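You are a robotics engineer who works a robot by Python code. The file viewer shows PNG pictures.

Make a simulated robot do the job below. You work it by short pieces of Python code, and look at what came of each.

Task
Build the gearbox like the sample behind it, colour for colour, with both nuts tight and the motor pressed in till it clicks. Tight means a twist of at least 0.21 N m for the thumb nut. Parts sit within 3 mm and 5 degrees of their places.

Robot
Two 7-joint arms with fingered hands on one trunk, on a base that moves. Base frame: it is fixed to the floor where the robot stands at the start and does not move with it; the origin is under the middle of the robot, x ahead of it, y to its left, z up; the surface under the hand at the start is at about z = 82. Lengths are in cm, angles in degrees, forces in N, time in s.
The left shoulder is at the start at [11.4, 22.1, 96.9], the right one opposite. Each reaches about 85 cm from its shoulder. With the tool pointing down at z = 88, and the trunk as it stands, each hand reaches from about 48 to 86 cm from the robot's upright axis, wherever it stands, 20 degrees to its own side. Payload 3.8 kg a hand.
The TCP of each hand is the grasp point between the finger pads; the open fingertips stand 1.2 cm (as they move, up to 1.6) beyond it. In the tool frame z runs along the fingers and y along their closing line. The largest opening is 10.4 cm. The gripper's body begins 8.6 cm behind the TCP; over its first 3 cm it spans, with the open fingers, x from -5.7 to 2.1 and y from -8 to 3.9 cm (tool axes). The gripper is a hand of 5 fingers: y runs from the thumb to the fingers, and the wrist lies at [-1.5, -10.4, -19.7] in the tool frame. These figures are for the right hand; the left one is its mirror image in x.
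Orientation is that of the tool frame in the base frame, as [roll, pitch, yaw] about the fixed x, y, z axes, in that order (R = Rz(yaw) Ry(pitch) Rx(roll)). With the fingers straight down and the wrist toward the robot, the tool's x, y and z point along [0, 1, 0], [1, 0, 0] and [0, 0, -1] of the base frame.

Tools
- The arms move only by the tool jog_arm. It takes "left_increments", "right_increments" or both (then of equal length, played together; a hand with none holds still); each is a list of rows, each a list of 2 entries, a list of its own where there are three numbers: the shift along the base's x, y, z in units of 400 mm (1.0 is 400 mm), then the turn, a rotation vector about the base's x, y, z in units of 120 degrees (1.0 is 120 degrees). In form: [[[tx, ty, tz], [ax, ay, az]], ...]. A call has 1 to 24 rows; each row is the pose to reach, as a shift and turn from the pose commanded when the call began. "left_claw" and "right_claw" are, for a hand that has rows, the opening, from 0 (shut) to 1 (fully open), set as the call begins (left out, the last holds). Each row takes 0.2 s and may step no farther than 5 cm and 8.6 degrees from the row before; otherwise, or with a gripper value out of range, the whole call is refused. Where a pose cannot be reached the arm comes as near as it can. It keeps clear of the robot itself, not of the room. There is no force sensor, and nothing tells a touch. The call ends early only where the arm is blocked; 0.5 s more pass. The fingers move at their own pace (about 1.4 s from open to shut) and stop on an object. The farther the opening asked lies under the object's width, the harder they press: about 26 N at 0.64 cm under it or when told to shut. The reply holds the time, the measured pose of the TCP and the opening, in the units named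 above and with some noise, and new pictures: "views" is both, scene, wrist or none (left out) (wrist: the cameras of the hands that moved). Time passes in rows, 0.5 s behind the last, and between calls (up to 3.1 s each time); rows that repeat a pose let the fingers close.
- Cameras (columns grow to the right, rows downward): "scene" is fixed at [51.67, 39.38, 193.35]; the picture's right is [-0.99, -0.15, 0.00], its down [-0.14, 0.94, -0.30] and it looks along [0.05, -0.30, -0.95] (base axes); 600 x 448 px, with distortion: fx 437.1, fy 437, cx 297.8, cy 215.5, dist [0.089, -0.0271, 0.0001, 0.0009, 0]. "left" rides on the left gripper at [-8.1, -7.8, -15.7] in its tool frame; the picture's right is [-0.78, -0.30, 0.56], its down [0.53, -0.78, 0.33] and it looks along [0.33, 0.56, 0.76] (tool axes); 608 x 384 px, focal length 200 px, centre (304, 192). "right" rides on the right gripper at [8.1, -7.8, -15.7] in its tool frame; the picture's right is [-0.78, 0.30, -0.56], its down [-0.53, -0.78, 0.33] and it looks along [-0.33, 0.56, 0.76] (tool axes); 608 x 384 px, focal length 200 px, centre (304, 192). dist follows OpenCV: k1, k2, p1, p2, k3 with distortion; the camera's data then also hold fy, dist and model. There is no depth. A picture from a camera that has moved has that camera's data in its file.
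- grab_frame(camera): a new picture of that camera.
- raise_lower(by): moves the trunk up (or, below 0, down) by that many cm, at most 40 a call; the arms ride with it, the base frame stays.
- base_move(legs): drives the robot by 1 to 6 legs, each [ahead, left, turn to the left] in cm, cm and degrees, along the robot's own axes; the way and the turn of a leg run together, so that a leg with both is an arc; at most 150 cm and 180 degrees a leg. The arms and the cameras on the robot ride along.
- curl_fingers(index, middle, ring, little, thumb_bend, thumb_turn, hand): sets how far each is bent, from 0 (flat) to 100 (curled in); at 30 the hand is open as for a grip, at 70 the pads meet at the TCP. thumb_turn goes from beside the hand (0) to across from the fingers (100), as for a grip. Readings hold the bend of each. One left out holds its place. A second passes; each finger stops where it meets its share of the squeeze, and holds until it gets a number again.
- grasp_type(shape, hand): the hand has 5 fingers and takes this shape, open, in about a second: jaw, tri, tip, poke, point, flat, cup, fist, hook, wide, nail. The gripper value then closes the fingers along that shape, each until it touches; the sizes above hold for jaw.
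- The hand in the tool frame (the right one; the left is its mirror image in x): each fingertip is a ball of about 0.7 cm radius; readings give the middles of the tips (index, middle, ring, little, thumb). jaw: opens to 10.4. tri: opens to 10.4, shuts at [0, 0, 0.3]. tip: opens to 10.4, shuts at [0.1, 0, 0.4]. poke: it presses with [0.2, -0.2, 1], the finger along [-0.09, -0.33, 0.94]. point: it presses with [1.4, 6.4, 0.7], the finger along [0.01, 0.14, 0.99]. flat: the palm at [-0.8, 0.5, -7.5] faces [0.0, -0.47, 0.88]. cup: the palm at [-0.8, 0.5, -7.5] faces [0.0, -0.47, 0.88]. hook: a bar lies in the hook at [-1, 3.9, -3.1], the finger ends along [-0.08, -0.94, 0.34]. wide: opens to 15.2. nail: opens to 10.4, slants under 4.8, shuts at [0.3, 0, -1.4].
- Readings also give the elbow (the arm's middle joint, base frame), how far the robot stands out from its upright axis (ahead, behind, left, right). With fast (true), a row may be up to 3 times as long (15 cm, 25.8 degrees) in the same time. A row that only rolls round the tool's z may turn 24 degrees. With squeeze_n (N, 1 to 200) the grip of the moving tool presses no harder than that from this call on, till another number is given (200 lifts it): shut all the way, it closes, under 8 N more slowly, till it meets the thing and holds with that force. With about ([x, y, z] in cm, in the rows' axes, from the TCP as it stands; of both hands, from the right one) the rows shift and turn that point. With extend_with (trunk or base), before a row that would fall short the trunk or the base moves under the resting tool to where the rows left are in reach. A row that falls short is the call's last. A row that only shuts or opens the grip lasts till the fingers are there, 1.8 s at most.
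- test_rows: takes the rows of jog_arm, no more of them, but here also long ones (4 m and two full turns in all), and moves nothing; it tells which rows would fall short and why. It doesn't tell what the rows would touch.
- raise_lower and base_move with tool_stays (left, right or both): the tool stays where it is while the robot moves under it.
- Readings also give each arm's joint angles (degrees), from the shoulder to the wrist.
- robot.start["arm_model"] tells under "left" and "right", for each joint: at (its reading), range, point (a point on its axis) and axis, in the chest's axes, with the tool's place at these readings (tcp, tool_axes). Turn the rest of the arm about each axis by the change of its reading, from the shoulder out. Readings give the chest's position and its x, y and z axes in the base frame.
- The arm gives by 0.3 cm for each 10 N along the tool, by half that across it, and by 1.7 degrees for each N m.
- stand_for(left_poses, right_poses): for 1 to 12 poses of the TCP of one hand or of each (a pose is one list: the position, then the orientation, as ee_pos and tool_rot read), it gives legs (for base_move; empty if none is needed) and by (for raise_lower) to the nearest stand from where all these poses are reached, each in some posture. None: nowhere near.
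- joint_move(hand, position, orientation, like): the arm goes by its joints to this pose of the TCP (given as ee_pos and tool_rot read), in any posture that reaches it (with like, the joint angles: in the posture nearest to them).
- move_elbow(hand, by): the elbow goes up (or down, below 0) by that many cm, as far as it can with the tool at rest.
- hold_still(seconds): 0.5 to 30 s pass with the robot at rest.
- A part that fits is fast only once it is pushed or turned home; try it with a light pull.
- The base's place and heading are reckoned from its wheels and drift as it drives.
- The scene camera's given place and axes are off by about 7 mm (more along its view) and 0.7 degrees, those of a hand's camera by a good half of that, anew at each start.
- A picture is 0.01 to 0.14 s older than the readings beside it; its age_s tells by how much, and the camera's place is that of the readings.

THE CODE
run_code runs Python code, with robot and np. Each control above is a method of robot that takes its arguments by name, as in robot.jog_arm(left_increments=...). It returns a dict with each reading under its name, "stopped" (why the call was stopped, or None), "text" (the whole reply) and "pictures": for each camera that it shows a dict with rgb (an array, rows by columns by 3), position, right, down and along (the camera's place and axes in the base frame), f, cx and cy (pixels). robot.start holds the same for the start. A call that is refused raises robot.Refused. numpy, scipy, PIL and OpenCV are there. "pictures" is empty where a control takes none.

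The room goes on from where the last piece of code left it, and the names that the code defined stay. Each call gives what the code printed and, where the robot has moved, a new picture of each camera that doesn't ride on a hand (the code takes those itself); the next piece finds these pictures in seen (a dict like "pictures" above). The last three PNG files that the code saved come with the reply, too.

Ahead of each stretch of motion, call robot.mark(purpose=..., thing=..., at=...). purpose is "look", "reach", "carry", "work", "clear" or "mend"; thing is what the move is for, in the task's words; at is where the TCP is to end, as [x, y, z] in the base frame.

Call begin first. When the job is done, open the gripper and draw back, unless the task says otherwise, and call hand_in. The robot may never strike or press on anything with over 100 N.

Request:
begin()

```text
The code runs in /workdir/runs/start0.
time_s: 0.0
left_ee_pos: [49.83, 22.22, 106.52]
left_tool_rot: [-180.0, 0.0, 89.9]
left_opening: 10.35
left_shape: jaw
left_bend: [30.0, 30.0, 30.0, 30.0, 30.0, 97.0]
left_fingertips: [[-0.62, 5.75, 0.25], [1.06, 5.9, 0.44], [2.81, 6.16, 0.07], [4.34, 5.73, -1.9], [0.05, -5.92, 0.16]]
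left_joint angles: [121.5, 53.3, -46.1, 110.1, 81.4, -115.2, 48.6]
left_elbow: [29.91, 44.11, 102.22]
right_ee_pos: [52.3, -26.4, 112.45]
right_tool_rot: [-179.9, 0.0, 90.0]
right_opening: 10.35
right_shape: jaw
right_bend: [30.0, 30.0, 30.0, 30.0, 30.0, 97.0]
right_fingertips: [[0.55, 5.81, 0.27], [-1.15, 5.9, 0.36], [-2.87, 5.84, 0.05], [-4.25, 5.72, -1.85], [-0.02, -5.9, 0.21]]
right_joint angles: [133.1, 51.4, -52.8, 93.3, -99.1, 115.2, -143.3]
right_elbow: [29.42, -43.23, 105.69]
trunk travel left (down, up): [-7.5, 38.1]
robot x, y, heading: [-0.13, -0.12, -0.1]
stands out: [59.9, 31.6, 52.2, 51.2]
chest position: [7.68, 0.08, 98.37]
chest axes: [[0.9295, 0.0, -0.3689], [0.0, 1.0, 0.0], [0.3689, 0.0, 0.9295]]
at 0 s; pictures: scene
```

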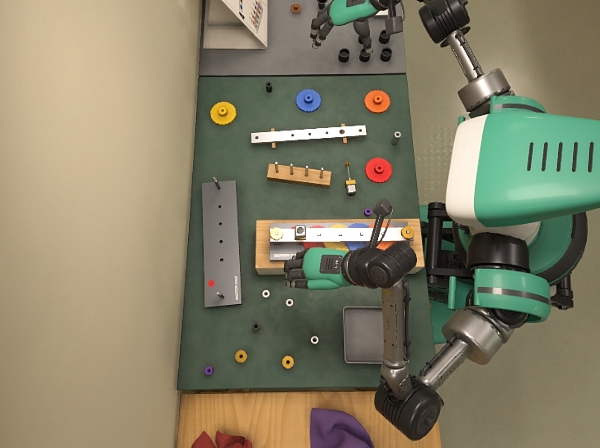

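```python
import numpy as np, cv2, json
from PIL import Image
print(robot.start.keys())
for k,v in robot.start.items():
    if k not in ('pictures','text'): print(k, v)
P={}
for c in ['scene','left','right']:
    r=robot.grab_frame(camera=c)
    p=r['pictures'][c]; P[c]=p
    print(c,{k:v for k,v in p.items() if k!='rgb'})
def up(img,s,name,box=None):
    if box: img=img[box[1]:box[3],box[0]:box[2]]
    Image.fromarray(cv2.resize(np.ascontiguousarray(img),None,fx=s,fy=s,interpolation=cv2.INTER_CUBIC)).save(name)
up(P['scene']['rgb'],4,'s.png',(170,60,440,400))
up(P['left']['rgb'],2,'l.png')
up(P['right']['rgb'],2,'r.png')
```

```text
dict_keys(['stopped', 'text', 'time_s', 'left_ee_pos', 'left_tool_rot', 'left_opening', 'left_shape', 'left_bend', 'left_fingertips', 'left_joint angles', 'left_elbow', 'right_ee_pos', 'right_tool_rot', 'right_opening', 'right_shape', 'right_bend', 'right_fingertips', 'right_joint angles', 'right_elbow', 'trunk travel left (down, up)', 'robot x, y, heading', 'stands out', 'chest position', 'chest axes', 'pictures', 'arm_model'])
stopped None
time_s 0.0
left_ee_pos [49.83, 22.22, 106.52]
left_tool_rot [-180.0, 0.0, 89.9]
left_opening 10.35
left_shape jaw
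left_bend [30.0, 30.0, 30.0, 30.0, 30.0, 97.0]
left_fingertips [[-0.62, 5.75, 0.25], [1.06, 5.9, 0.44], [2.81, 6.16, 0.07], [4.34, 5.73, -1.9], [0.05, -5.92, 0.16]]
left_joint angles [121.5, 53.3, -46.1, 110.1, 81.4, -115.2, 48.6]
left_elbow [29.91, 44.11, 102.22]
right_ee_pos [52.3, -26.4, 112.45]
right_tool_rot [-179.9, 0.0, 90.0]
right_opening 10.35
right_shape jaw
right_bend [30.0, 30.0, 30.0, 30.0, 30.0, 97.0]
right_fingertips [[0.55, 5.81, 0.27], [-1.15, 5.9, 0.36], [-2.87, 5.84, 0.05], [-4.25, 5.72, -1.85], [-0.02, -5.9, 0.21]]
right_joint angles [133.1, 51.4, -52.8, 93.3, -99.1, 115.2, -143.3]
right_elbow [29.42, -43.23, 105.69]
trunk travel left (down, up) [-7.5, 38.1]
robot x, y, heading [-0.13, -0.12, -0.1]
stands out [59.9, 31.6, 52.2, 51.2]
chest position [7.68, 0.08, 98.37]
chest axes [[0.9295, 0.0, -0.3689], [0.0, 1.0, 0.0], [0.3689, 0.0, 0.9295]]
arm_model {'left': {'at': [121.47, 53.34, -46.1, 110.06, 81.43, -115.17, 48.64], 'range': [[-66.0, 170.0], [-23.0, 147.0], [-147.0, 147.0], [2.0, 144.0], [-164.0, 164.0], [-115.0, 115.0], [-172.0, 172.0]], 'point': [[3.96, 15.21, 0.01], [3.96, 22.11, 0.01], [8.42, 29.14, 2.75], [19.21, 44.26, 11.77], [20.21, 38.92, 21.22], [19.06, 23.77, 37.55], [23.75, 23.77, 34.69]], 'axis': [[0.0, -1.0, 0.0], [-0.5224, 0.0, 0.8527], [-0.5092, -0.8021, -0.312], [0.8507, -0.414, -0.3239], [0.0519, 0.6793, -0.732], [-0.3904, -0.6609, -0.641], [-0.854, -0.0001, 0.5203]], 'slides': [False, False, False, False, False, False, False], 'tcp': [36.04, 22.28, 23.07], 'tool_axes': [[-0.0001, 1.0, 0.0], [0.9295, 0.0001, 0.3689], [0.3689, 0.0, -0.9295]]}, 'right': {'at': [133.07, 51.36, -52.77, 93.28, -99.13, 115.16, -143.31], 'range': [[-66.0, 170.0], [-23.0, 147.0], [-147.0, 147.0], [2.0, 144.0], [-164.0, 164.0], [-115.0, 115.0], [-172.0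, 172.0]], 'point': [[3.96, -15.21, 0.01], [3.96, -22.11, 0.01], [7.95, -28.95, 3.75], [17.39, -43.45, 15.04], [18.9, -39.99, 25.27], [19.23, -27.93, 44.02], [23.93, -27.93, 41.16]], 'axis': [[0.0, -1.0, 0.0], [0.6831, 0.0, -0.7303], [0.456, -0.7811, 0.4266], [-0.889, -0.3778, 0.2586], [0.0147, 0.541, 0.8409], [-0.3108, 0.8018, -0.5104], [0.8539, -0.0003, -0.5204]], 'slides': [False, False, False, False, False, False, False], 'tcp': [36.21, -26.43, 29.54], 'tool_axes': [[0.0002, 1.0, -0.0003], [0.9295, -0.0001, 0.3688], [0.3688, -0.0003, -0.9295]]}}
scene {'position': array([ 51.67,  39.38, 193.35]), 'right': array([-0.9884, -0.1517,  0.    ]), 'down': array([-0.1446,  0.9421, -0.3025]), 'along': array([ 0.0459, -0.299 , -0.9532]), 'f': 437.1, 'cx': 297.8, 'cy': 215.5, 'fy': 437.0, 'dist': array([ 0.089 , -0.0271,  0.0001,  0.0009,  0.    ]), 'model': 'radial', 'age_s': 0.1}
left {'position': array([ 42.06,  14.27, 122.06]), 'right': array([-0.2955, -0.7771, -0.5558]), 'down': array([-0.7771,  0.5339, -0.3332]), 'along': array([ 0.5556,  0.3335, -0.7616]), 'f': 199.5, 'cx': 304.0, 'cy': 192.0, 'age_s': 0.035}
right {'position': array([ 44.6 , -18.35, 128.07]), 'right': array([ 0.2966, -0.7763,  0.5562]), 'down': array([-0.777 , -0.5348, -0.332 ]), 'along': array([ 0.5552, -0.3337, -0.7618]), 'f': 199.5, 'cx': 304.0, 'cy': 192.0, 'age_s': 0.055}
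at 0 s; pictures: s.png, l.png, r.png
```

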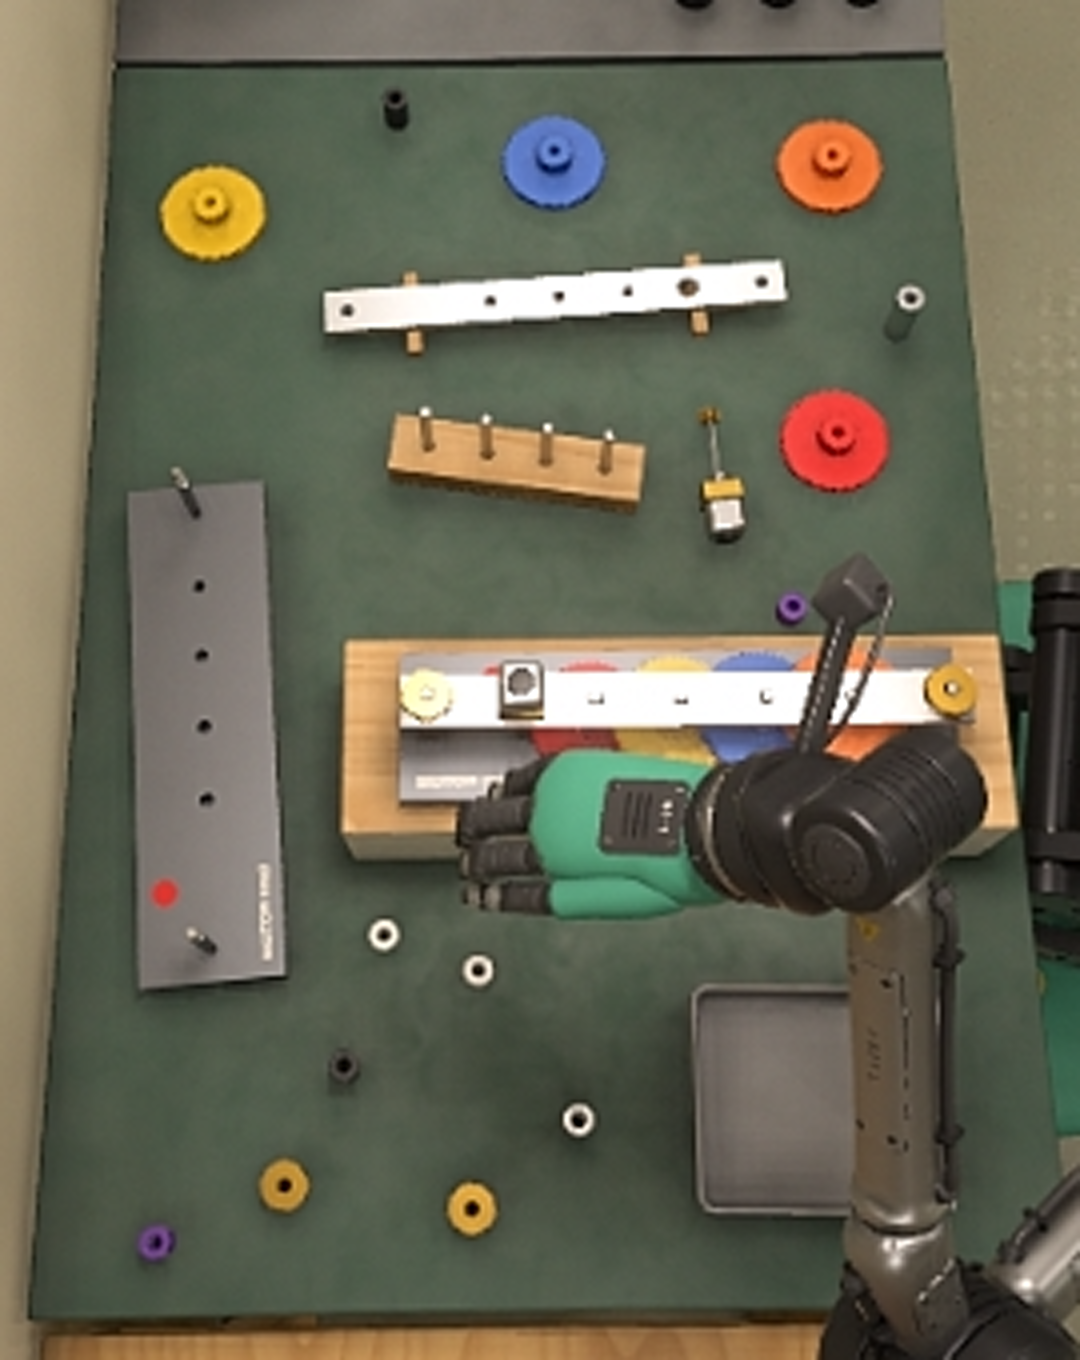

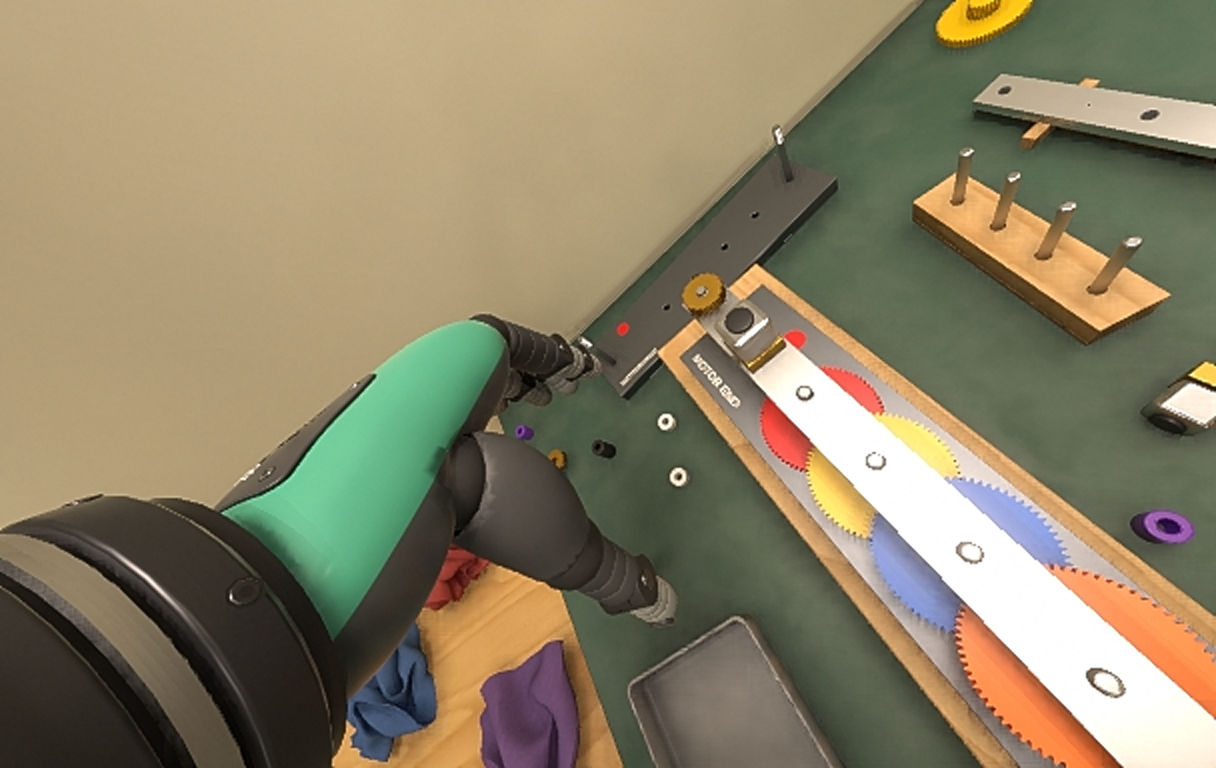

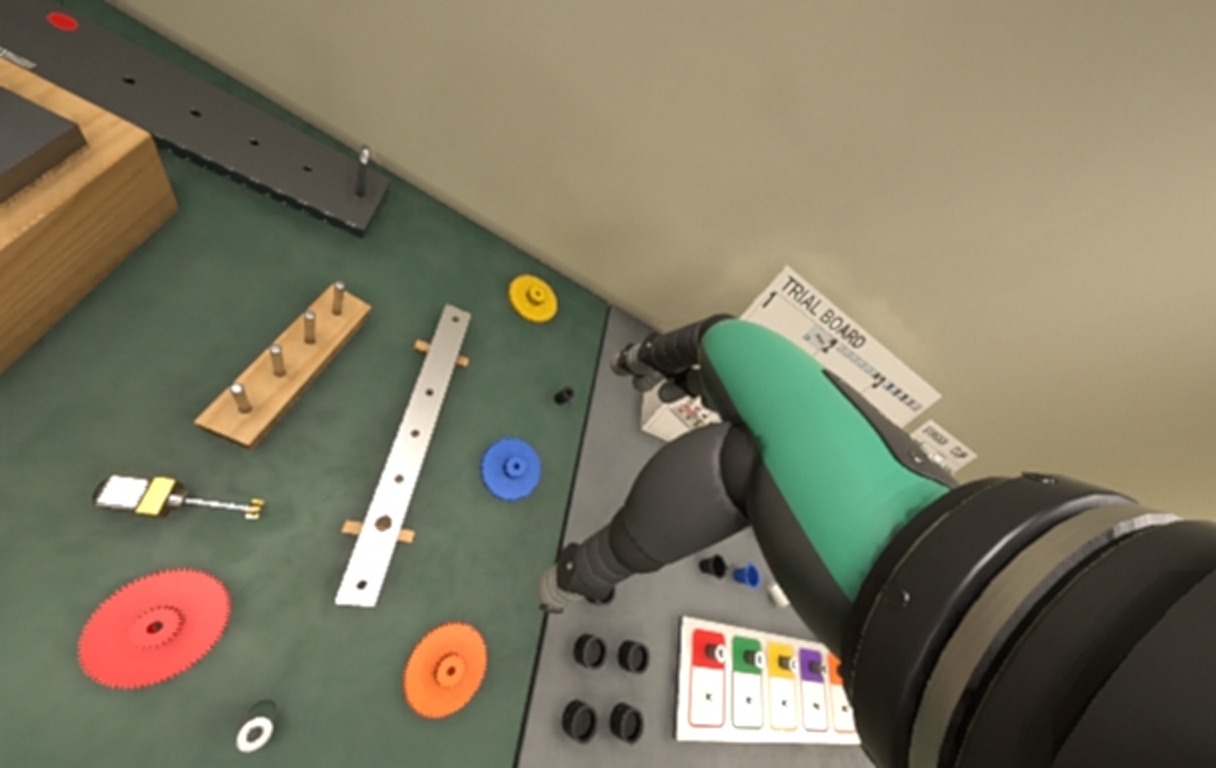

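```python
from scipy.spatial.transform import Rotation as Rot
from scipy.optimize import least_squares
def avg(cam,n=6):
    ims=[];ps=[]
    for i in range(n):
        p=robot.grab_frame(camera=cam)['pictures'][cam]; ims.append(p['rgb'].astype(np.float32)); ps.append(p)
    q=dict(ps[-1]); q['rgb']=np.clip(np.mean(ims,0),0,255).astype(np.uint8); q['flt']=np.mean(ims,0)
    for k in ('position','right','down','along'): q[k]=np.mean([p[k] for p in ps],0)
    return q
def camR(p):
    M=np.array([p['right'],p['down'],p['along']],float).T
    U,_,Vt=np.linalg.svd(M); return U@Vt
def ray(p,uv):
    uv=np.array(uv,float)
    if 'dist' in p and p['dist'] is not None:
        K=np.array([[p['f'],0,p['cx']],[0,p.get('fy',p['f']),p['cy']],[0,0,1]])
        n=cv2.undistortPoints(uv.reshape(1,1,2),K,np.array(p['dist'])).ravel()
    else: n=np.array([(uv[0]-p['cx'])/p['f'],(uv[1]-p['cy'])/p['f']])
    d=camR(p)@np.array([n[0],n[1],1.]); return np.array(p['position'],float),d/np.linalg.norm(d)
def onz(p,uv,z):
    o,d=ray(p,uv); return o+d*(z-o[2])/d[2]
def proj(p,X):
    X=np.atleast_2d(np.array(X,float)); c=(X-p['position'])@camR(p)
    x=c[:,0]/c[:,2];y=c[:,1]/c[:,2]
    if 'dist' in p and p['dist'] is not None:
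        k1,k2,p1,p2,k3=p['dist']; r2=x*x+y*y; f=1+k1*r2+k2*r2*r2+k3*r2**3
        x,y=x*f+2*p1*x*y+p2*(r2+2*x*x), y*f+p1*(r2+2*y*y)+2*p2*x*y
    return np.squeeze(np.stack([p['f']*x+p['cx'],p.get('fy',p['f'])*y+p['cy']],1))
def tri(obs):
    A=np.zeros((3,3));b=np.zeros(3)
    for p,uv in obs:
        o,d=ray(p,uv);M=np.eye(3)-np.outer(d,d);A+=M;b+=M@o
    X=np.linalg.solve(A,b)
    return X,[np.round(proj(p,X)-uv,1) for p,uv in obs]
def crop(p,box,s,name=None,gamma=1.0,step=10,marks=None):
    img=p['rgb'] if isinstance(p,dict) else p
    x0,y0,x1,y1=[int(v) for v in box]
    x0=max(x0,0);y0=max(y0,0);x1=min(x1,img.shape[1]);y1=min(y1,img.shape[0])
    im=cv2.resize(np.ascontiguousarray(img[y0:y1,x0:x1]),None,fx=s,fy=s,interpolation=cv2.INTER_CUBIC)
    if gamma!=1: im=(255*(im/255.)**gamma).astype(np.uint8)
    im=np.ascontiguousarray(im)
    if step:
        for x in range((x0//step+1)*step,x1,step):
            X=int((x-x0+.5)*s); cv2.line(im,(X,0),(X,8),(255,255,0),1); cv2.putText(im,str(x),(X-12,20),0,0.38,(255,255,0),1)
        for y in range((y0//step+1)*step,y1,step):
            Y=int((y-y0+.5)*s); cv2.line(im,(0,Y),(8,Y),(255,255,0),1); cv2.putText(im,str(y),(10,Y+4),0,0.38,(255,255,0),1)
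    if marks is not None:
        for m in np.atleast_2d(marks):
            cv2.circle(im,(int((m[0]-x0+.5)*s),int((m[1]-y0+.5)*s)),2,(255,0,255),-1)
    if name: Image.fromarray(im).save(name)
    return im
np.set_printoptions(precision=2,suppress=True,linewidth=160)
S0=avg('scene',8);L0=avg('left',6);R0=avg('right',6)
crop(S0,(190,70,420,210),6,'a.png',0.8)
crop(S0,(190,170,430,290),6,'b.png',0.8)
crop(S0,(190,270,400,395),6,'c.png',0.8)
```

```text
at 0 s; pictures: a.png, b.png, c.png
```

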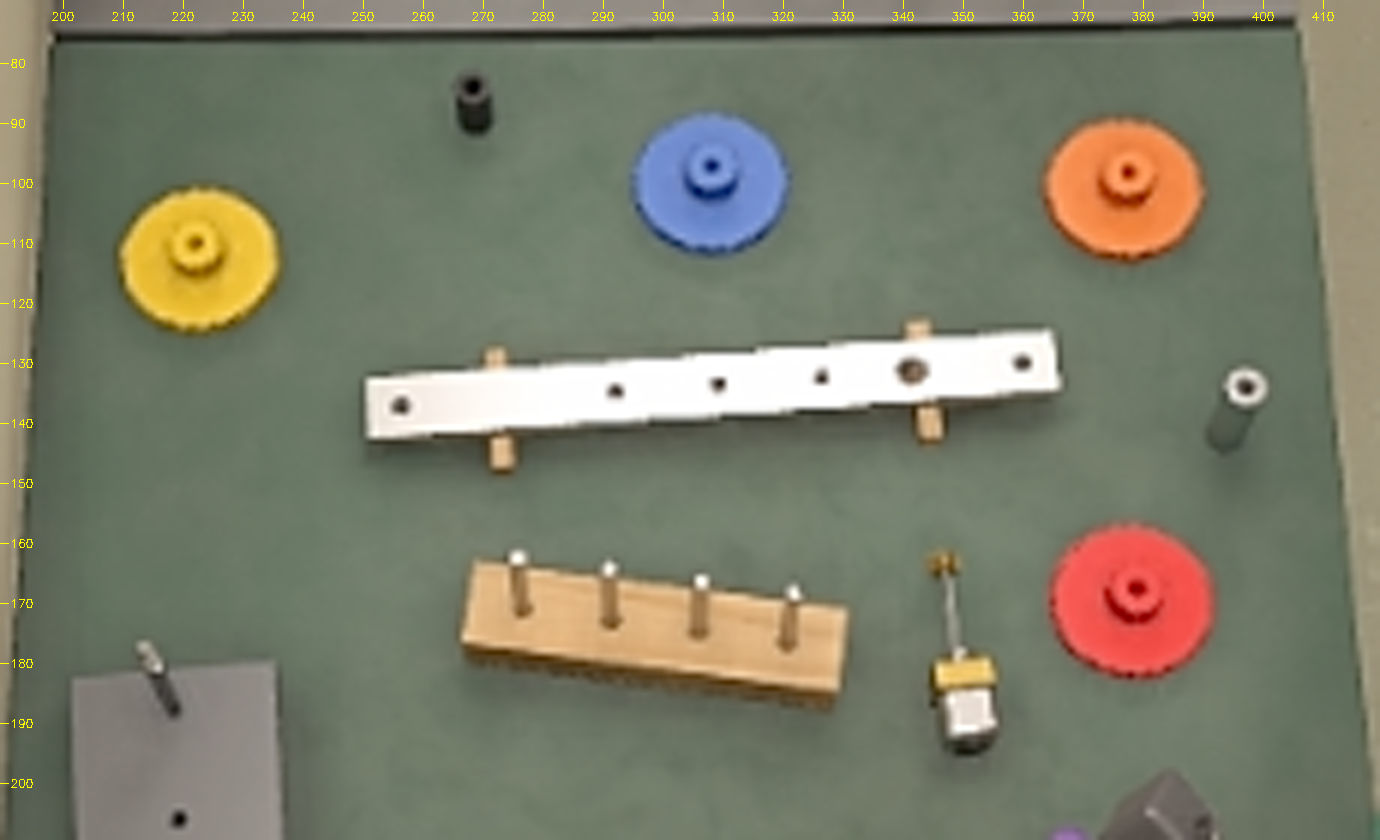

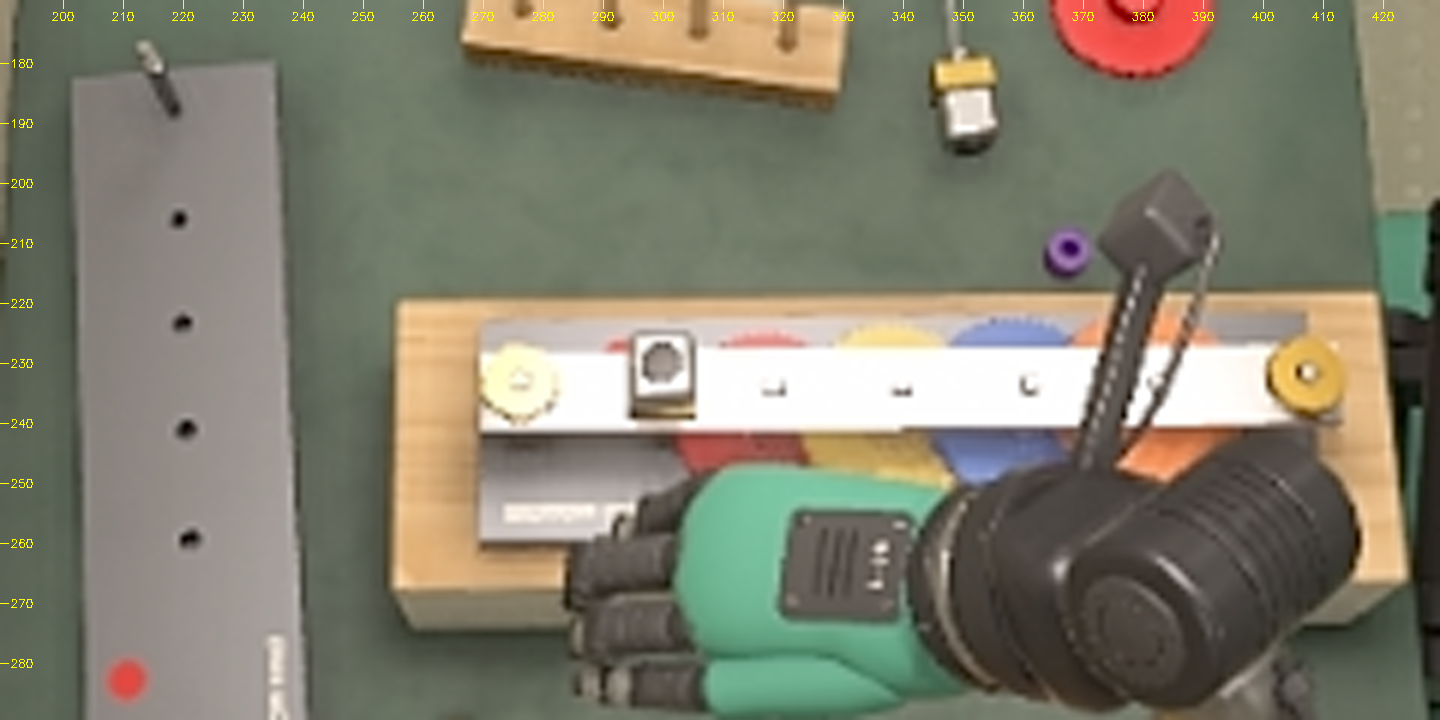

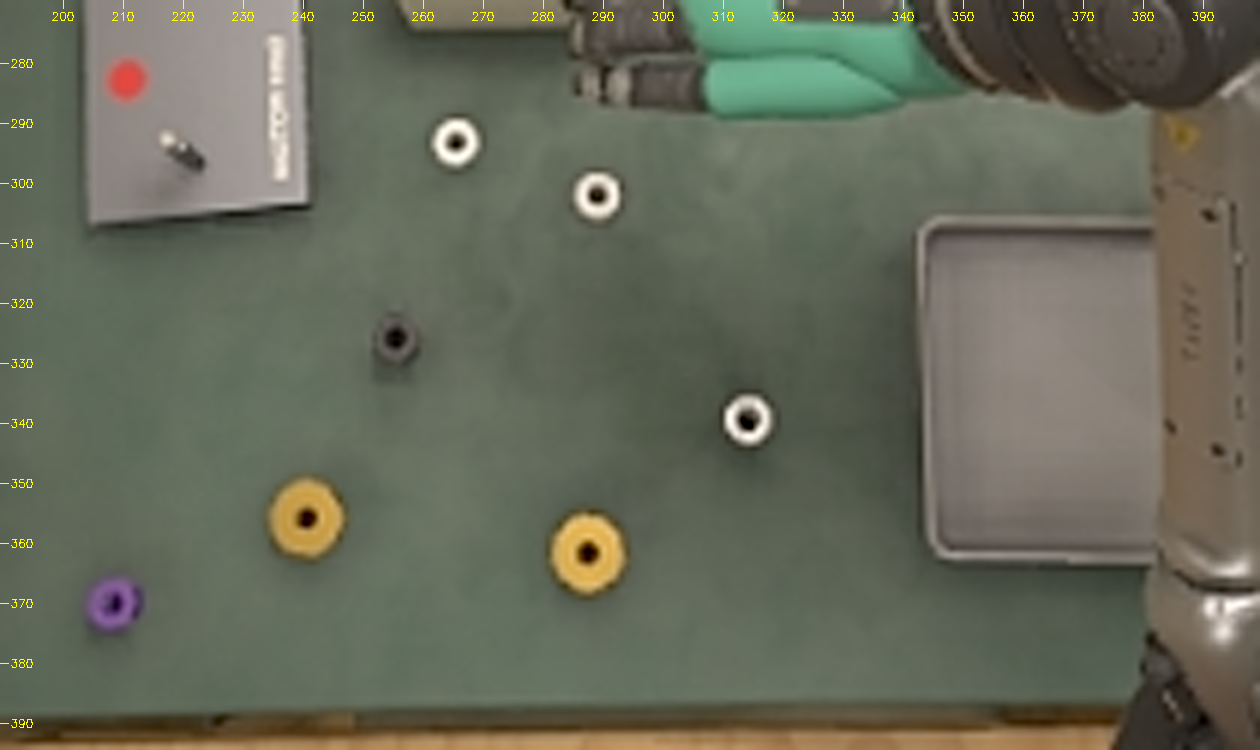

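```python
crop(L0,(320,110,608,384),5,'a.png',0.9)
crop(L0,(240,0,608,260),4,'b.png',0.7)
crop(R0,(0,0,320,384),4,'c.png',0.8)
```

```text
at 0 s; pictures: a.png, b.png, c.png
```

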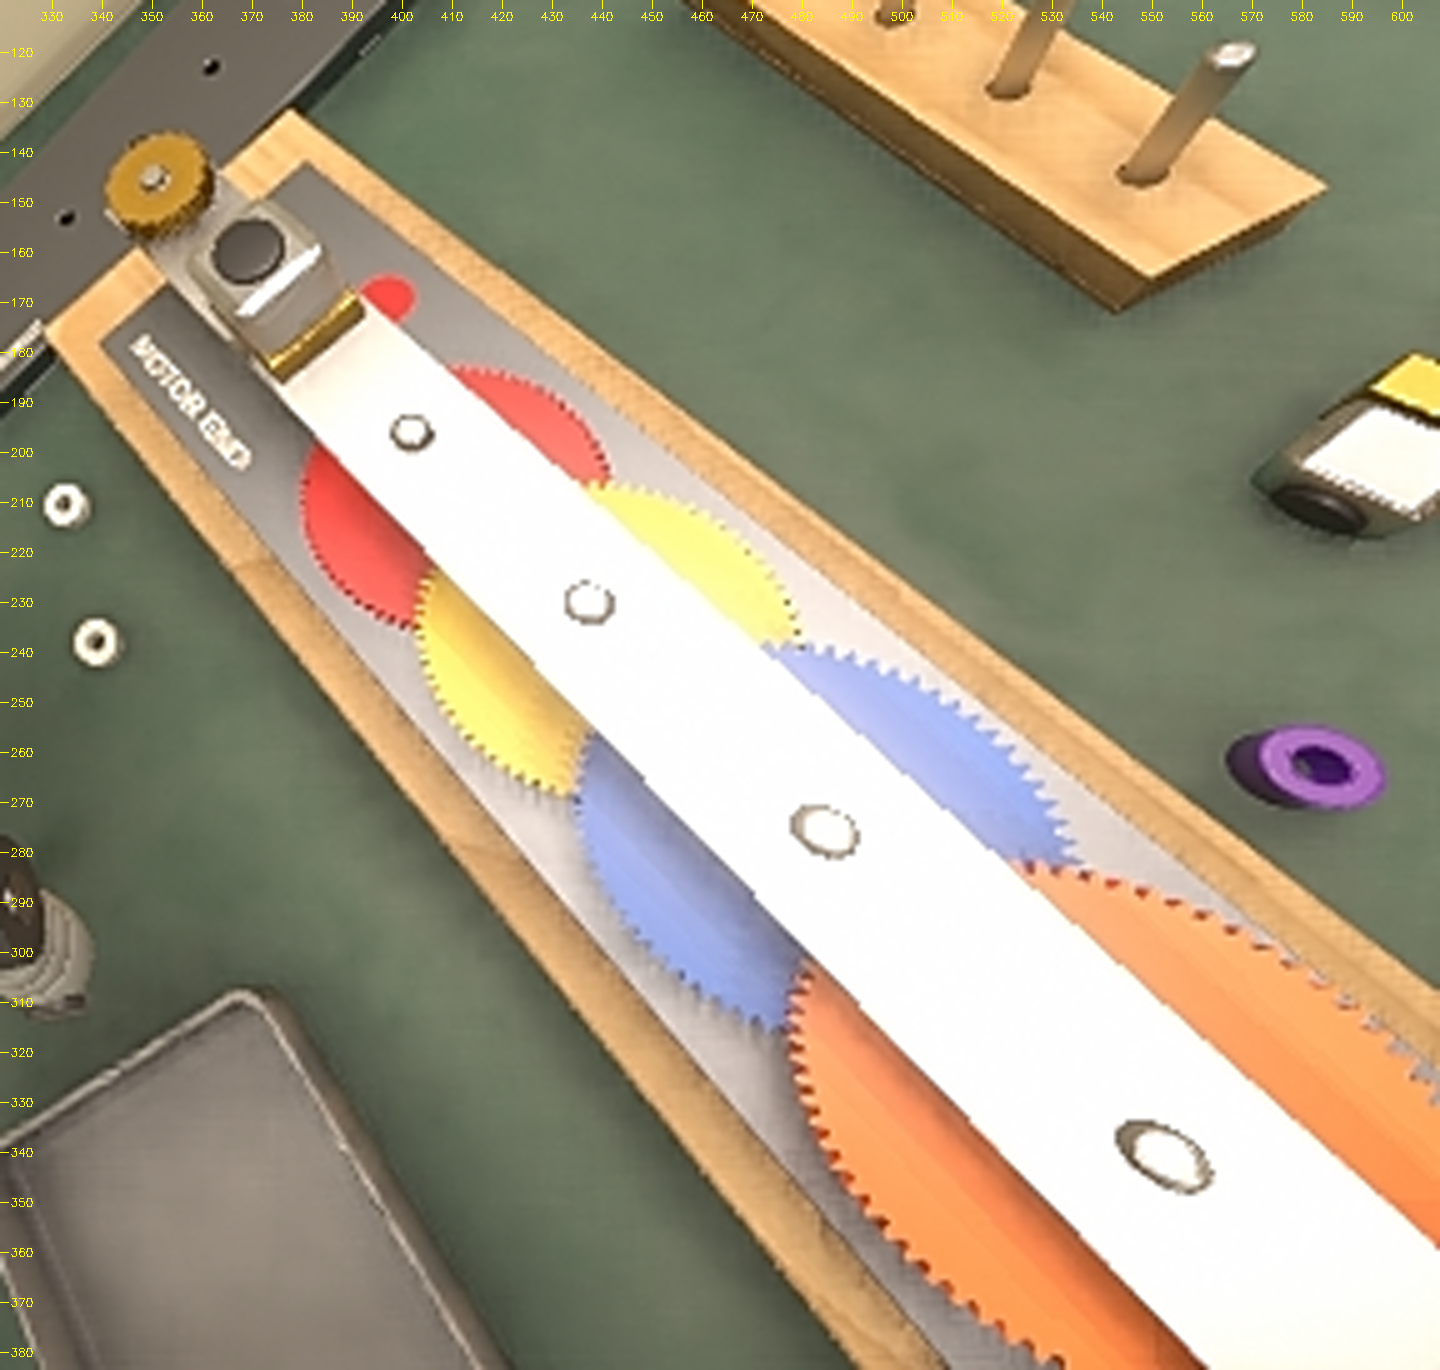

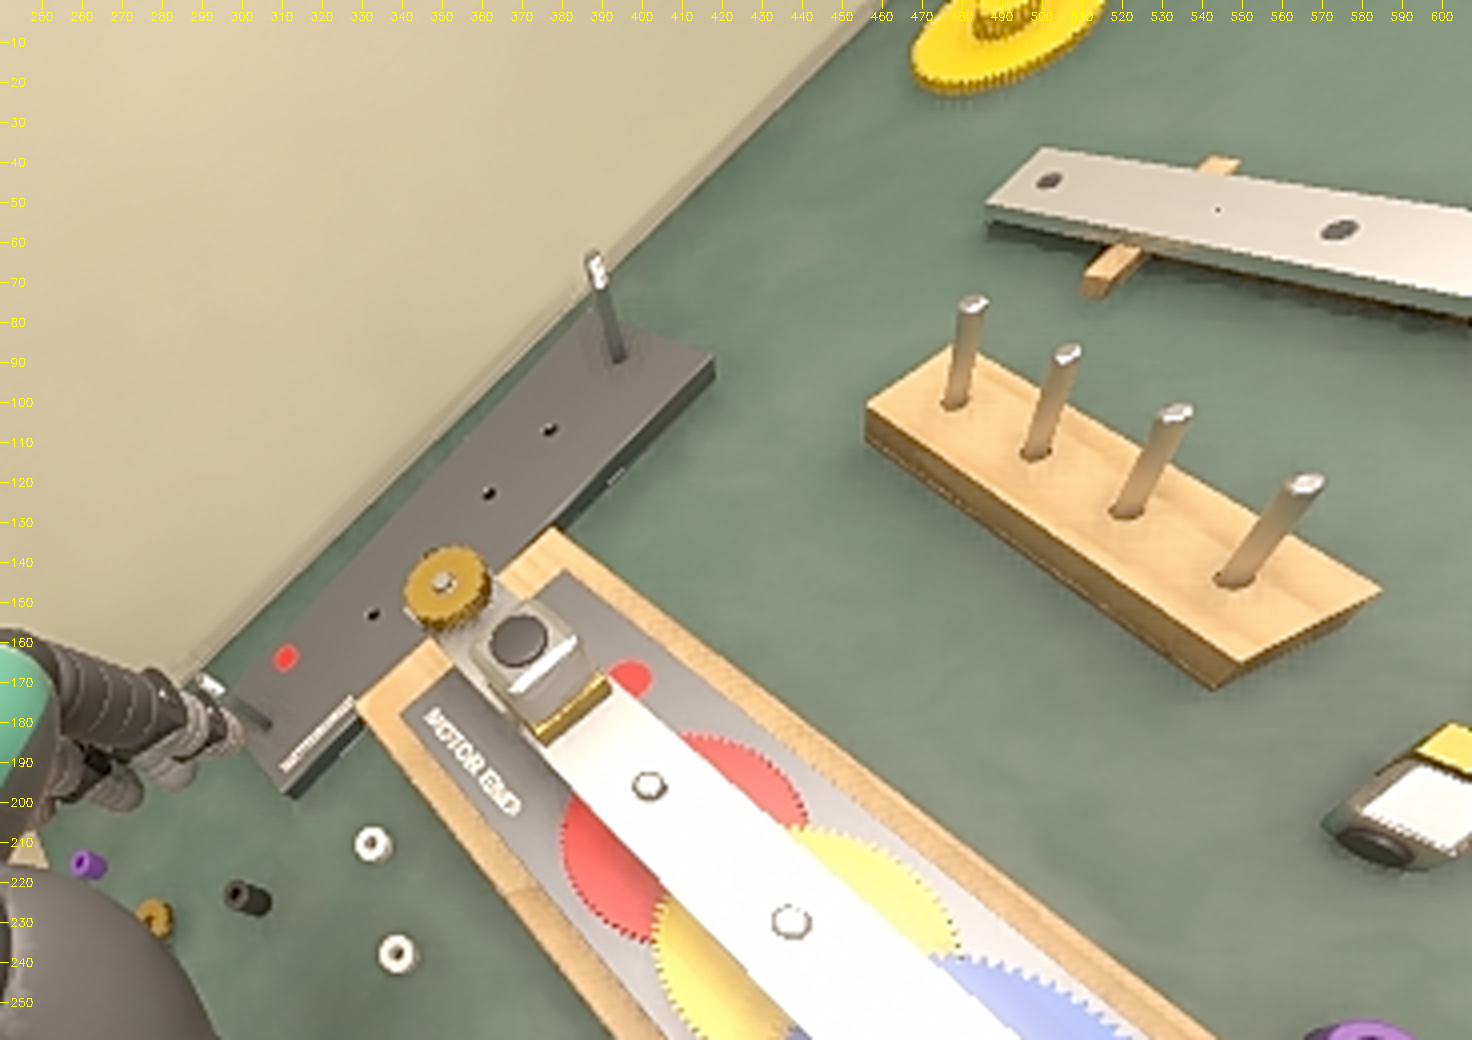

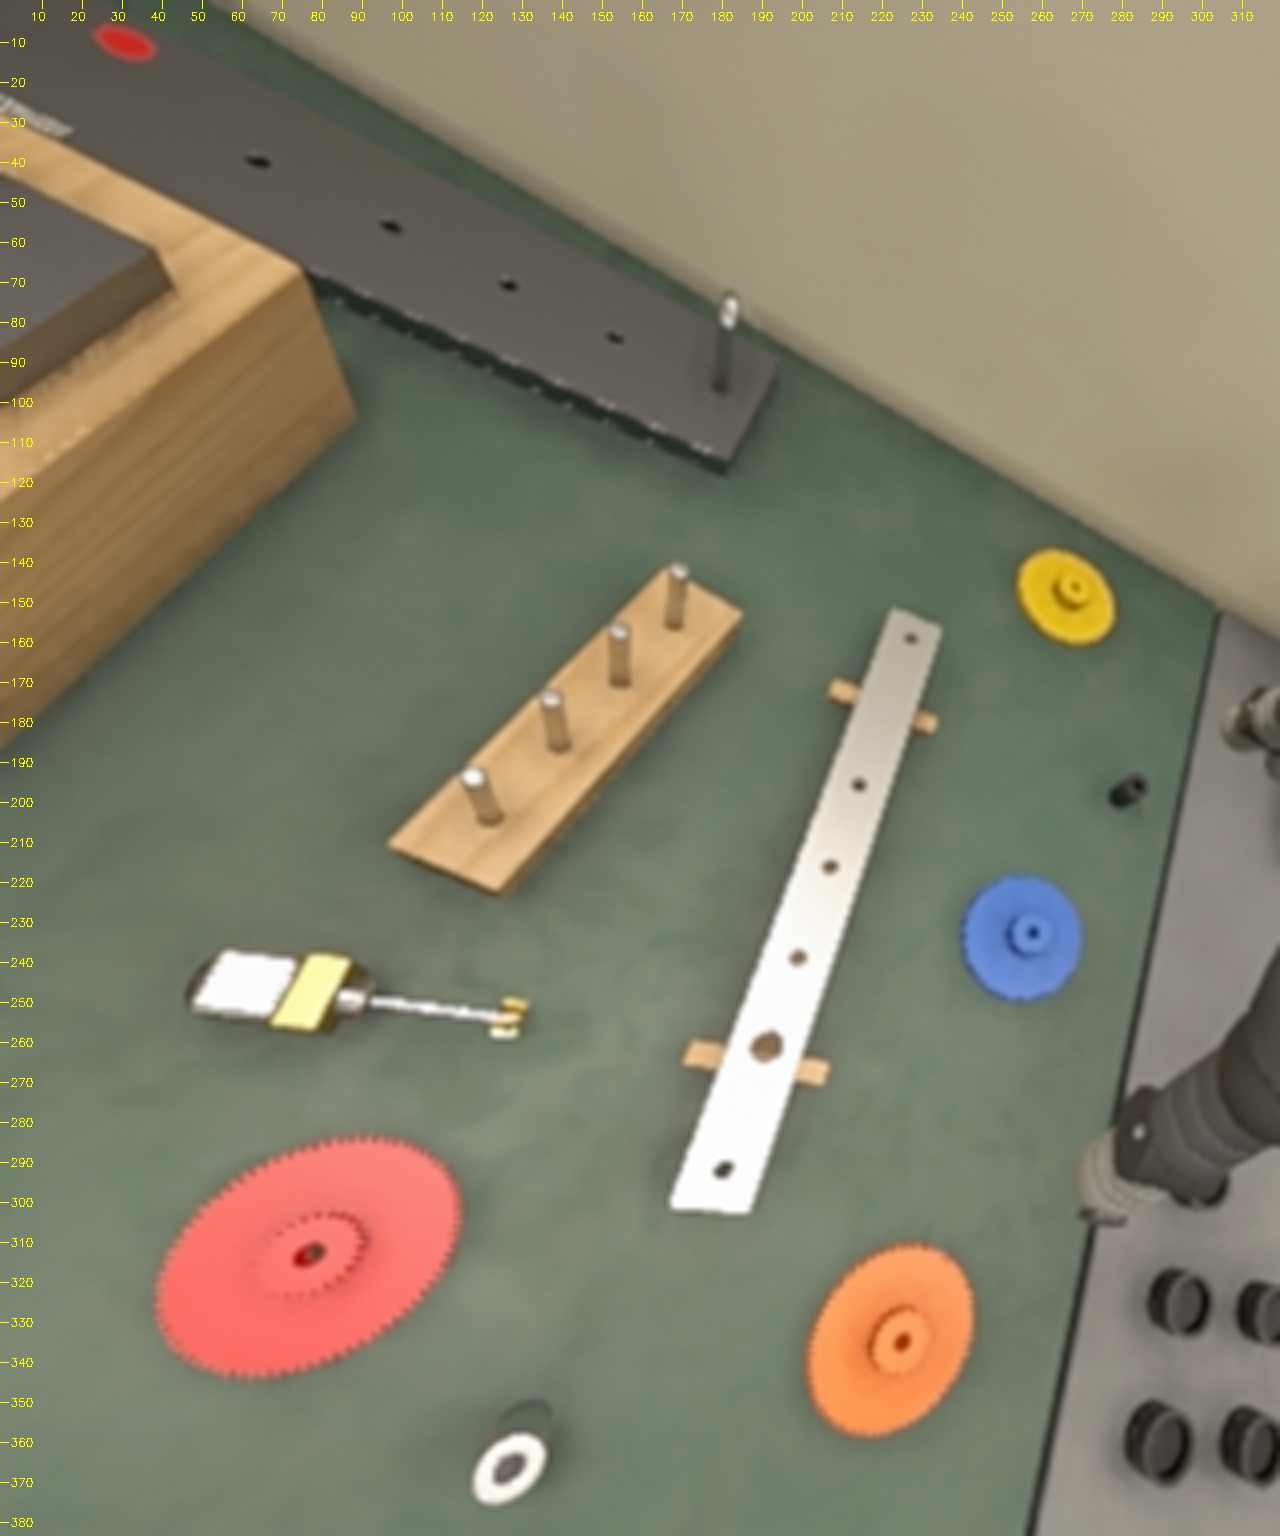

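```python
obs0={
'yel':dict(S=(222.2,110.0),R=(268.5,146.3)),
'blu':dict(S=(308.0,97.2),R=(257.8,232.8)),
'ora':dict(S=(377.5,98.0),R=(225.0,335.0)),
'red':dict(S=(379.0,167.5),R=(76.8,313.0)),
'blkR':dict(S=(268.3,83.8),R=(283.5,196)),
'tubeR':dict(S=(397.2,133.8),R=(127.0,366.5)),
'b0':dict(S=(256.3,137.0),R=(227.3,159.0),L=(501.8,44.5)),
'b2':dict(S=(292.0,134.7),R=(214.3,195.8),L=(574.3,57)),
'b3':dict(S=(309.2,133.5),R=(207.0,216.3)),
'b4':dict(S=(326.3,132.3),R=(199.0,239.0)),
'bm':dict(S=(341.5,131.2),R=(191.0,261.0)),
'b5':dict(S=(359.8,129.8),R=(180.5,291.8)),
'sh1':dict(S=(275.8,162.3),R=(169.3,142.3),L=(483,75.3)),
'sh2':dict(S=(291.0,164.2),R=(154.3,157.3),L=(506.5,87.8)),
'sh3':dict(S=(306.3,166.3),R=(137.3,174.3),L=(533.8,102.5)),
'sh4':dict(S=(321.8,168.2),R=(118.0,193.8),L=(566,120.3)),
'shb1':dict(S=(276.5,171),R=(168,155),L=(478.3,100)),
'shb4':dict(S=(320.8,176.7),R=(122,203.8),L=(548.3,144)),
'h4':dict(S=(219.3,206.0),R=(153.3,84.0),L=(376.8,106.8)),
'h3':dict(S=(219.8,223.3),R=(126.5,70.8),L=(361.5,122.8)),
'h2':dict(S=(220.5,241.0),R=(97.3,56.0)),
'h1':dict(S=(221.2,259.2),R=(64.0,39.8),L=(332.8,153.0)),
'dot':dict(S=(210.5,282.8),R=(30.8,10.3),L=(311,163.8)),
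'stRt':dict(S=(213.5,177.3),R=(182,73.5),L=(388,63.8)),
'stRb':dict(S=(218.7,188),R=(179.5,96.3),L=(394.3,88.8)),
'stLt':dict(S=(217,292.3),L=(290.5,169)),
'stLb':dict(S=(222.5,296.7),L=(306,180.8)),
'w1':dict(S=(265.5,293.2),L=(332.5,210.3)),
'w2':dict(S=(289,302),L=(338.8,237.8)),
'blkL':dict(S=(255.5,325.8),L=(298.8,222.8)),
'purL':dict(S=(208.5,370),L=(260,215.3)),
'purR':dict(S=(367.8,210.8),L=(584,262.5)),
'Snut':dict(S=(276.2,232.7),L=(350.3,144.8)),
'Smot':dict(S=(299.8,229.7),L=(369,159.5)),
'Ss1':dict(S=(318.5,233.5),L=(401.8,195.8)),
'Ss2':dict(S=(339.7,233.5),L=(437.3,229.8)),
'Ss3':dict(S=(361.2,233.5),L=(484.5,275.8)),
'blockTop':dict(S=(255.8,219.3),L=(377.8,131.5),R=(75.3,66)),
'blockTop2':dict(S=(254.5,267.5),L=(328.7,175.7)),
'Splate':dict(S=(269.5,222.8),L=(381,141.7),R=(38,62)),
'Splate2':dict(S=(269.3,259.5),L=(339.7,178)),
'plC':dict(S=(235.3,179.7),L=(418,88.3),R=(180.5,114)),
'plC2':dict(S=(240.8,303.3),L=(312.5,195)),
'rackC':dict(S=(330.7,170.8),L=(585,146.7),R=(124.5,222.5)),
}
def adj(p,d):
    q=dict(p); R=camR(p); R2=R@Rot.from_rotvec(np.radians(d[3:6])).as_matrix()
    q['position']=np.array(p['position'])+R@d[:3]; q['right'],q['down'],q['along']=R2.T; return q
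cams0=dict(S=S0,L=L0,R=R0); names=list(obs0)
X0=np.array([tri([(cams0[c],uv) for c,uv in obs0[n].items()])[0] for n in names])
def res(v):
    cs={c:adj(cams0[c],v[6*i:6*i+6]) for i,c in enumerate('SLR')}
    X=v[18:].reshape(-1,3); r=[]
    for i,n in enumerate(names):
        for c,uv in obs0[n].items(): r+=list((proj(cs[c],X[i])-uv)/0.4)
    r+=list(v[:6]/[.5,.5,.9,.5,.5,.5])+list(v[6:12]/[.25,.25,.35,.3,.3,.3])+list(v[12:18]/[.25,.25,.35,.3,.3,.3])
    return np.array(r)
so=least_squares(res,np.r_[np.zeros(18),X0.ravel()],loss='soft_l1')
print(so.x[:18].reshape(3,6), so.cost)
cs0={c:adj(cams0[c],so.x[6*i:6*i+6]) for i,c in enumerate('SLR')}
W=dict(zip(names,so.x[18:].reshape(-1,3)))
for n in names: print(n,W[n],[np.round(proj(cs0[c],W[n])-uv,1) for c,uv in obs0[n].items()])
```

```text
[[ 0.14  0.11 -0.17 -0.06 -0.16 -0.24]
 [ 0.02 -0.12  0.22 -0.17  0.21 -0.01]
 [-0.02  0.05 -0.21  0.08 -0.05  0.21]] 16.296249172313246
yel [ 83.15 -22.37  83.7 ] [array([-0., -0.]), array([-0.,  0.])]
blu [ 59.81 -30.49  83.39] [array([-0., -0.]), array([-0.,  0.])]
ora [ 40.13 -33.16  83.45] [array([0., 0.]), array([ 0., -0.])]
red [ 37.42 -11.81  83.48] [array([0., 0.]), array([ 0., -0.])]
blkR [ 71.59 -32.32  84.35] [array([0.1, 0.2]), array([ 0.2, -0. ])]
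tubeR [ 33.95 -21.21  86.08] [array([ 0., -0.]), array([ 0., -0.])]
b0 [ 72.13 -15.62  83.63] [array([-0.1,  0. ]), array([-0.1,  0. ]), array([0.1, 0. ])]
b2 [ 62.4  -17.96  83.54] [array([ 0.1, -0.1]), array([ 0., -0.]), array([-0.,  0.])]
b3 [ 57.71 -19.07  83.49] [array([0., 0.]), array([ 0., -0.])]
b4 [ 53.05 -20.19  83.47] [array([0., 0.]), array([ 0., -0.])]
bm [ 48.94 -21.12  83.59] [array([-0.1, -0. ]), array([-0. ,  0.1])]
b5 [ 43.91 -22.4   83.43] [array([-0., -0.]), array([-0.,  0.])]
sh1 [64.72 -6.3  89.54] [array([-0.1,  0.1]), array([ 0. , -0.2]), array([0.2, 0.1])]
sh2 [60.7  -6.39 89.56] [array([0., 0.]), array([ 0.1, -0.1]), array([0.1, 0.1])]
sh3 [56.7  -6.47 89.56] [array([ 0.1, -0.1]), array([ 0., -0.]), array([-0. ,  0.1])]
sh4 [52.71 -6.56 89.51] [array([-0.1, -0.1]), array([-0.1,  0.1]), array([-0., -0.])]
shb1 [64.76 -6.19 84.21] [array([-0.1, -0. ]), array([-0.1,  0.3]), array([-0.1, -0.2])]
shb4 [52.67 -6.46 84.22] [array([ 0. , -0.3]), array([-0.1,  0.1]), array([-0.1, -0. ])]
h4 [78.04  5.92 83.79] [array([-0.1,  0. ]), array([ 0. , -0.2]), array([0.4, 0.1])]
h3 [76.86 10.6  83.82] [array([-0. ,  0.1]), array([ 0.1, -0.3]), array([0.3, 0.1])]
h2 [75.69 15.21 83.88] [array([-0., -0.]), array([-0.,  0.])]
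h1 [74.48 19.87 83.91] [array([0. , 0.1]), array([ 0. , -0.1]), array([0.2, 0. ])]
dot [75.83 26.11 83.92] [array([ 0.1, -0. ]), array([ 0.1, -0.1]), array([0. , 0.1])]
stRt [79.29  0.81 90.68] [array([0.3, 0.3]), array([0.1, 0.1]), array([-0.3, -0.2])]
stRb [79.31  0.9  83.81] [array([-0.3, -0.2]), array([-0.3,  0.1]), array([0.1, 0. ])]
stLt [72.34 28.9  90.67] [array([0.1, 0.2]), array([ 0.1, -0.2])]
stLb [72.12 29.05 84.12] [array([0.1, 0.1]), array([ 0. , -0.1])]
w1 [61.96 26.39 82.65] [array([-0., -0.]), array([-0.,  0.])]
w2 [55.77 27.62 82.63] [array([0., 0.]), array([ 0., -0.])]
blkL [62.79 34.59 84.49] [array([-0.1, -0.1]), array([-0. ,  0.1])]
purL [71.81 45.99 83.72] [array([0., 0.]), array([ 0., -0.])]
purR [38.93  0.63 82.41] [array([0., 0.]), array([ 0., -0.])]
Snut [60.39 14.96 99.8 ] [array([-0. , -0.1]), array([-0.,  0.])]
Smot [ 55.23  14.08 102.08] [array([-0. , -0.1]), array([-0.,  0.])]
Ss1 [51.06 13.38 98.55] [array([0.1, 0.1]), array([ 0. , -0.1])]
Ss2 [46.35 12.54 98.27] [array([0.1, 0.1]), array([ 0. , -0.1])]
Ss3 [41.53 11.75 98.16] [array([0.2, 0.1]), array([ 0. , -0.1])]
blockTop [66.8  10.02 90.68] [array([-0.1,  0.1]), array([-0.2, -0.5]), array([-0.2,  0.5])]
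blockTop2 [64.89 21.77 90.43] [array([0., 0.]), array([ 0., -0.])]
Splate [63.04 10.91 92.62] [array([0.2, 0. ]), array([-0.1, -0. ]), array([ 0., -0.])]
Splate2 [61.57 19.71 92.6 ] [array([-0.1, -0.2]), array([-0. ,  0.1])]
plC [75.26 -2.04 83.9 ] [array([0.1, 0.1]), array([-0.1, -0.1]), array([0. , 0.1])]
plC2 [67.65 29.66 82.87] [array([-0.3, -0.6]), array([-0.1,  2.6])]
rackC [50.28 -8.61 83.96] [array([-0.1,  0. ]), array([0.1, 0.1]), array([ 0. , -0.1])]
at 0 s; pictures: none, as the robot has not moved
```

```python
S=cs0['S']
for uv in [(198,76),(190,200),(183,300),(178,388),(405.5,74),(417,185),(428,290),(437,380),(343,307),(344,361),(314,339),(240.5,355.7),(287.5,361.5)]:
    print(uv,onz(S,uv,82))
crop(S0,(380,0,600,448),3.4,'a.png',0.7,step=20)
def pose(p,yaw=90): return list(p)+[180,0,yaw]
print(robot.stand_for(right_poses=[pose((74.5,19.9,87),115),pose((78,6,87),110),pose((83,-22,84),90),pose((37.4,-11.8,84),90),pose((34,-21,86),90),pose((40,-33,84),90)]))
print(robot.stand_for(right_poses=[pose((74.5,19.9,87),115),pose((78,6,87),110),pose((83,-22,84),90),pose((52,-6.5,88),90)],left_poses=[pose((72,29,87)),pose((79,1,90),70),pose((72,46,84))]))
```

```text
(198, 76) [ 92.86 -33.15  82.  ]
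(190, 200) [86.54  4.92 82.  ]
(183, 300) [82.08 31.1  82.  ]
(178, 388) [78.27 50.94 82.  ]
(405.5, 74) [ 32.81 -43.22  82.  ]
(417, 185) [26.59 -8.91 82.  ]
(428, 290) [21.81 19.   82.  ]
(437, 380) [18.58 39.63 82.  ]
(343, 307) [42.29 26.62 82.  ]
(344, 361) [40.53 39.12 82.  ]
(314, 339) [48.34 35.31 82.  ]
(240.5, 355.7) [65.27 41.83 82.  ]
(287.5, 361.5) [53.88 41.39 82.  ]
{'stopped': None, 'text': 'legs: [[7.5, 7.5, 0.0], [0.0, 0.0, 90.0]]\nby: 10.0', 'legs': [[7.5, 7.5, 0.0], [0.0, 0.0, 90.0]], 'by': 10.0, 'pictures': {}}
{'stopped': None, 'text': 'legs: None\nby: None', 'legs': None, 'by': None, 'pictures': {}}
at 0 s; pictures: scene, a.png
```

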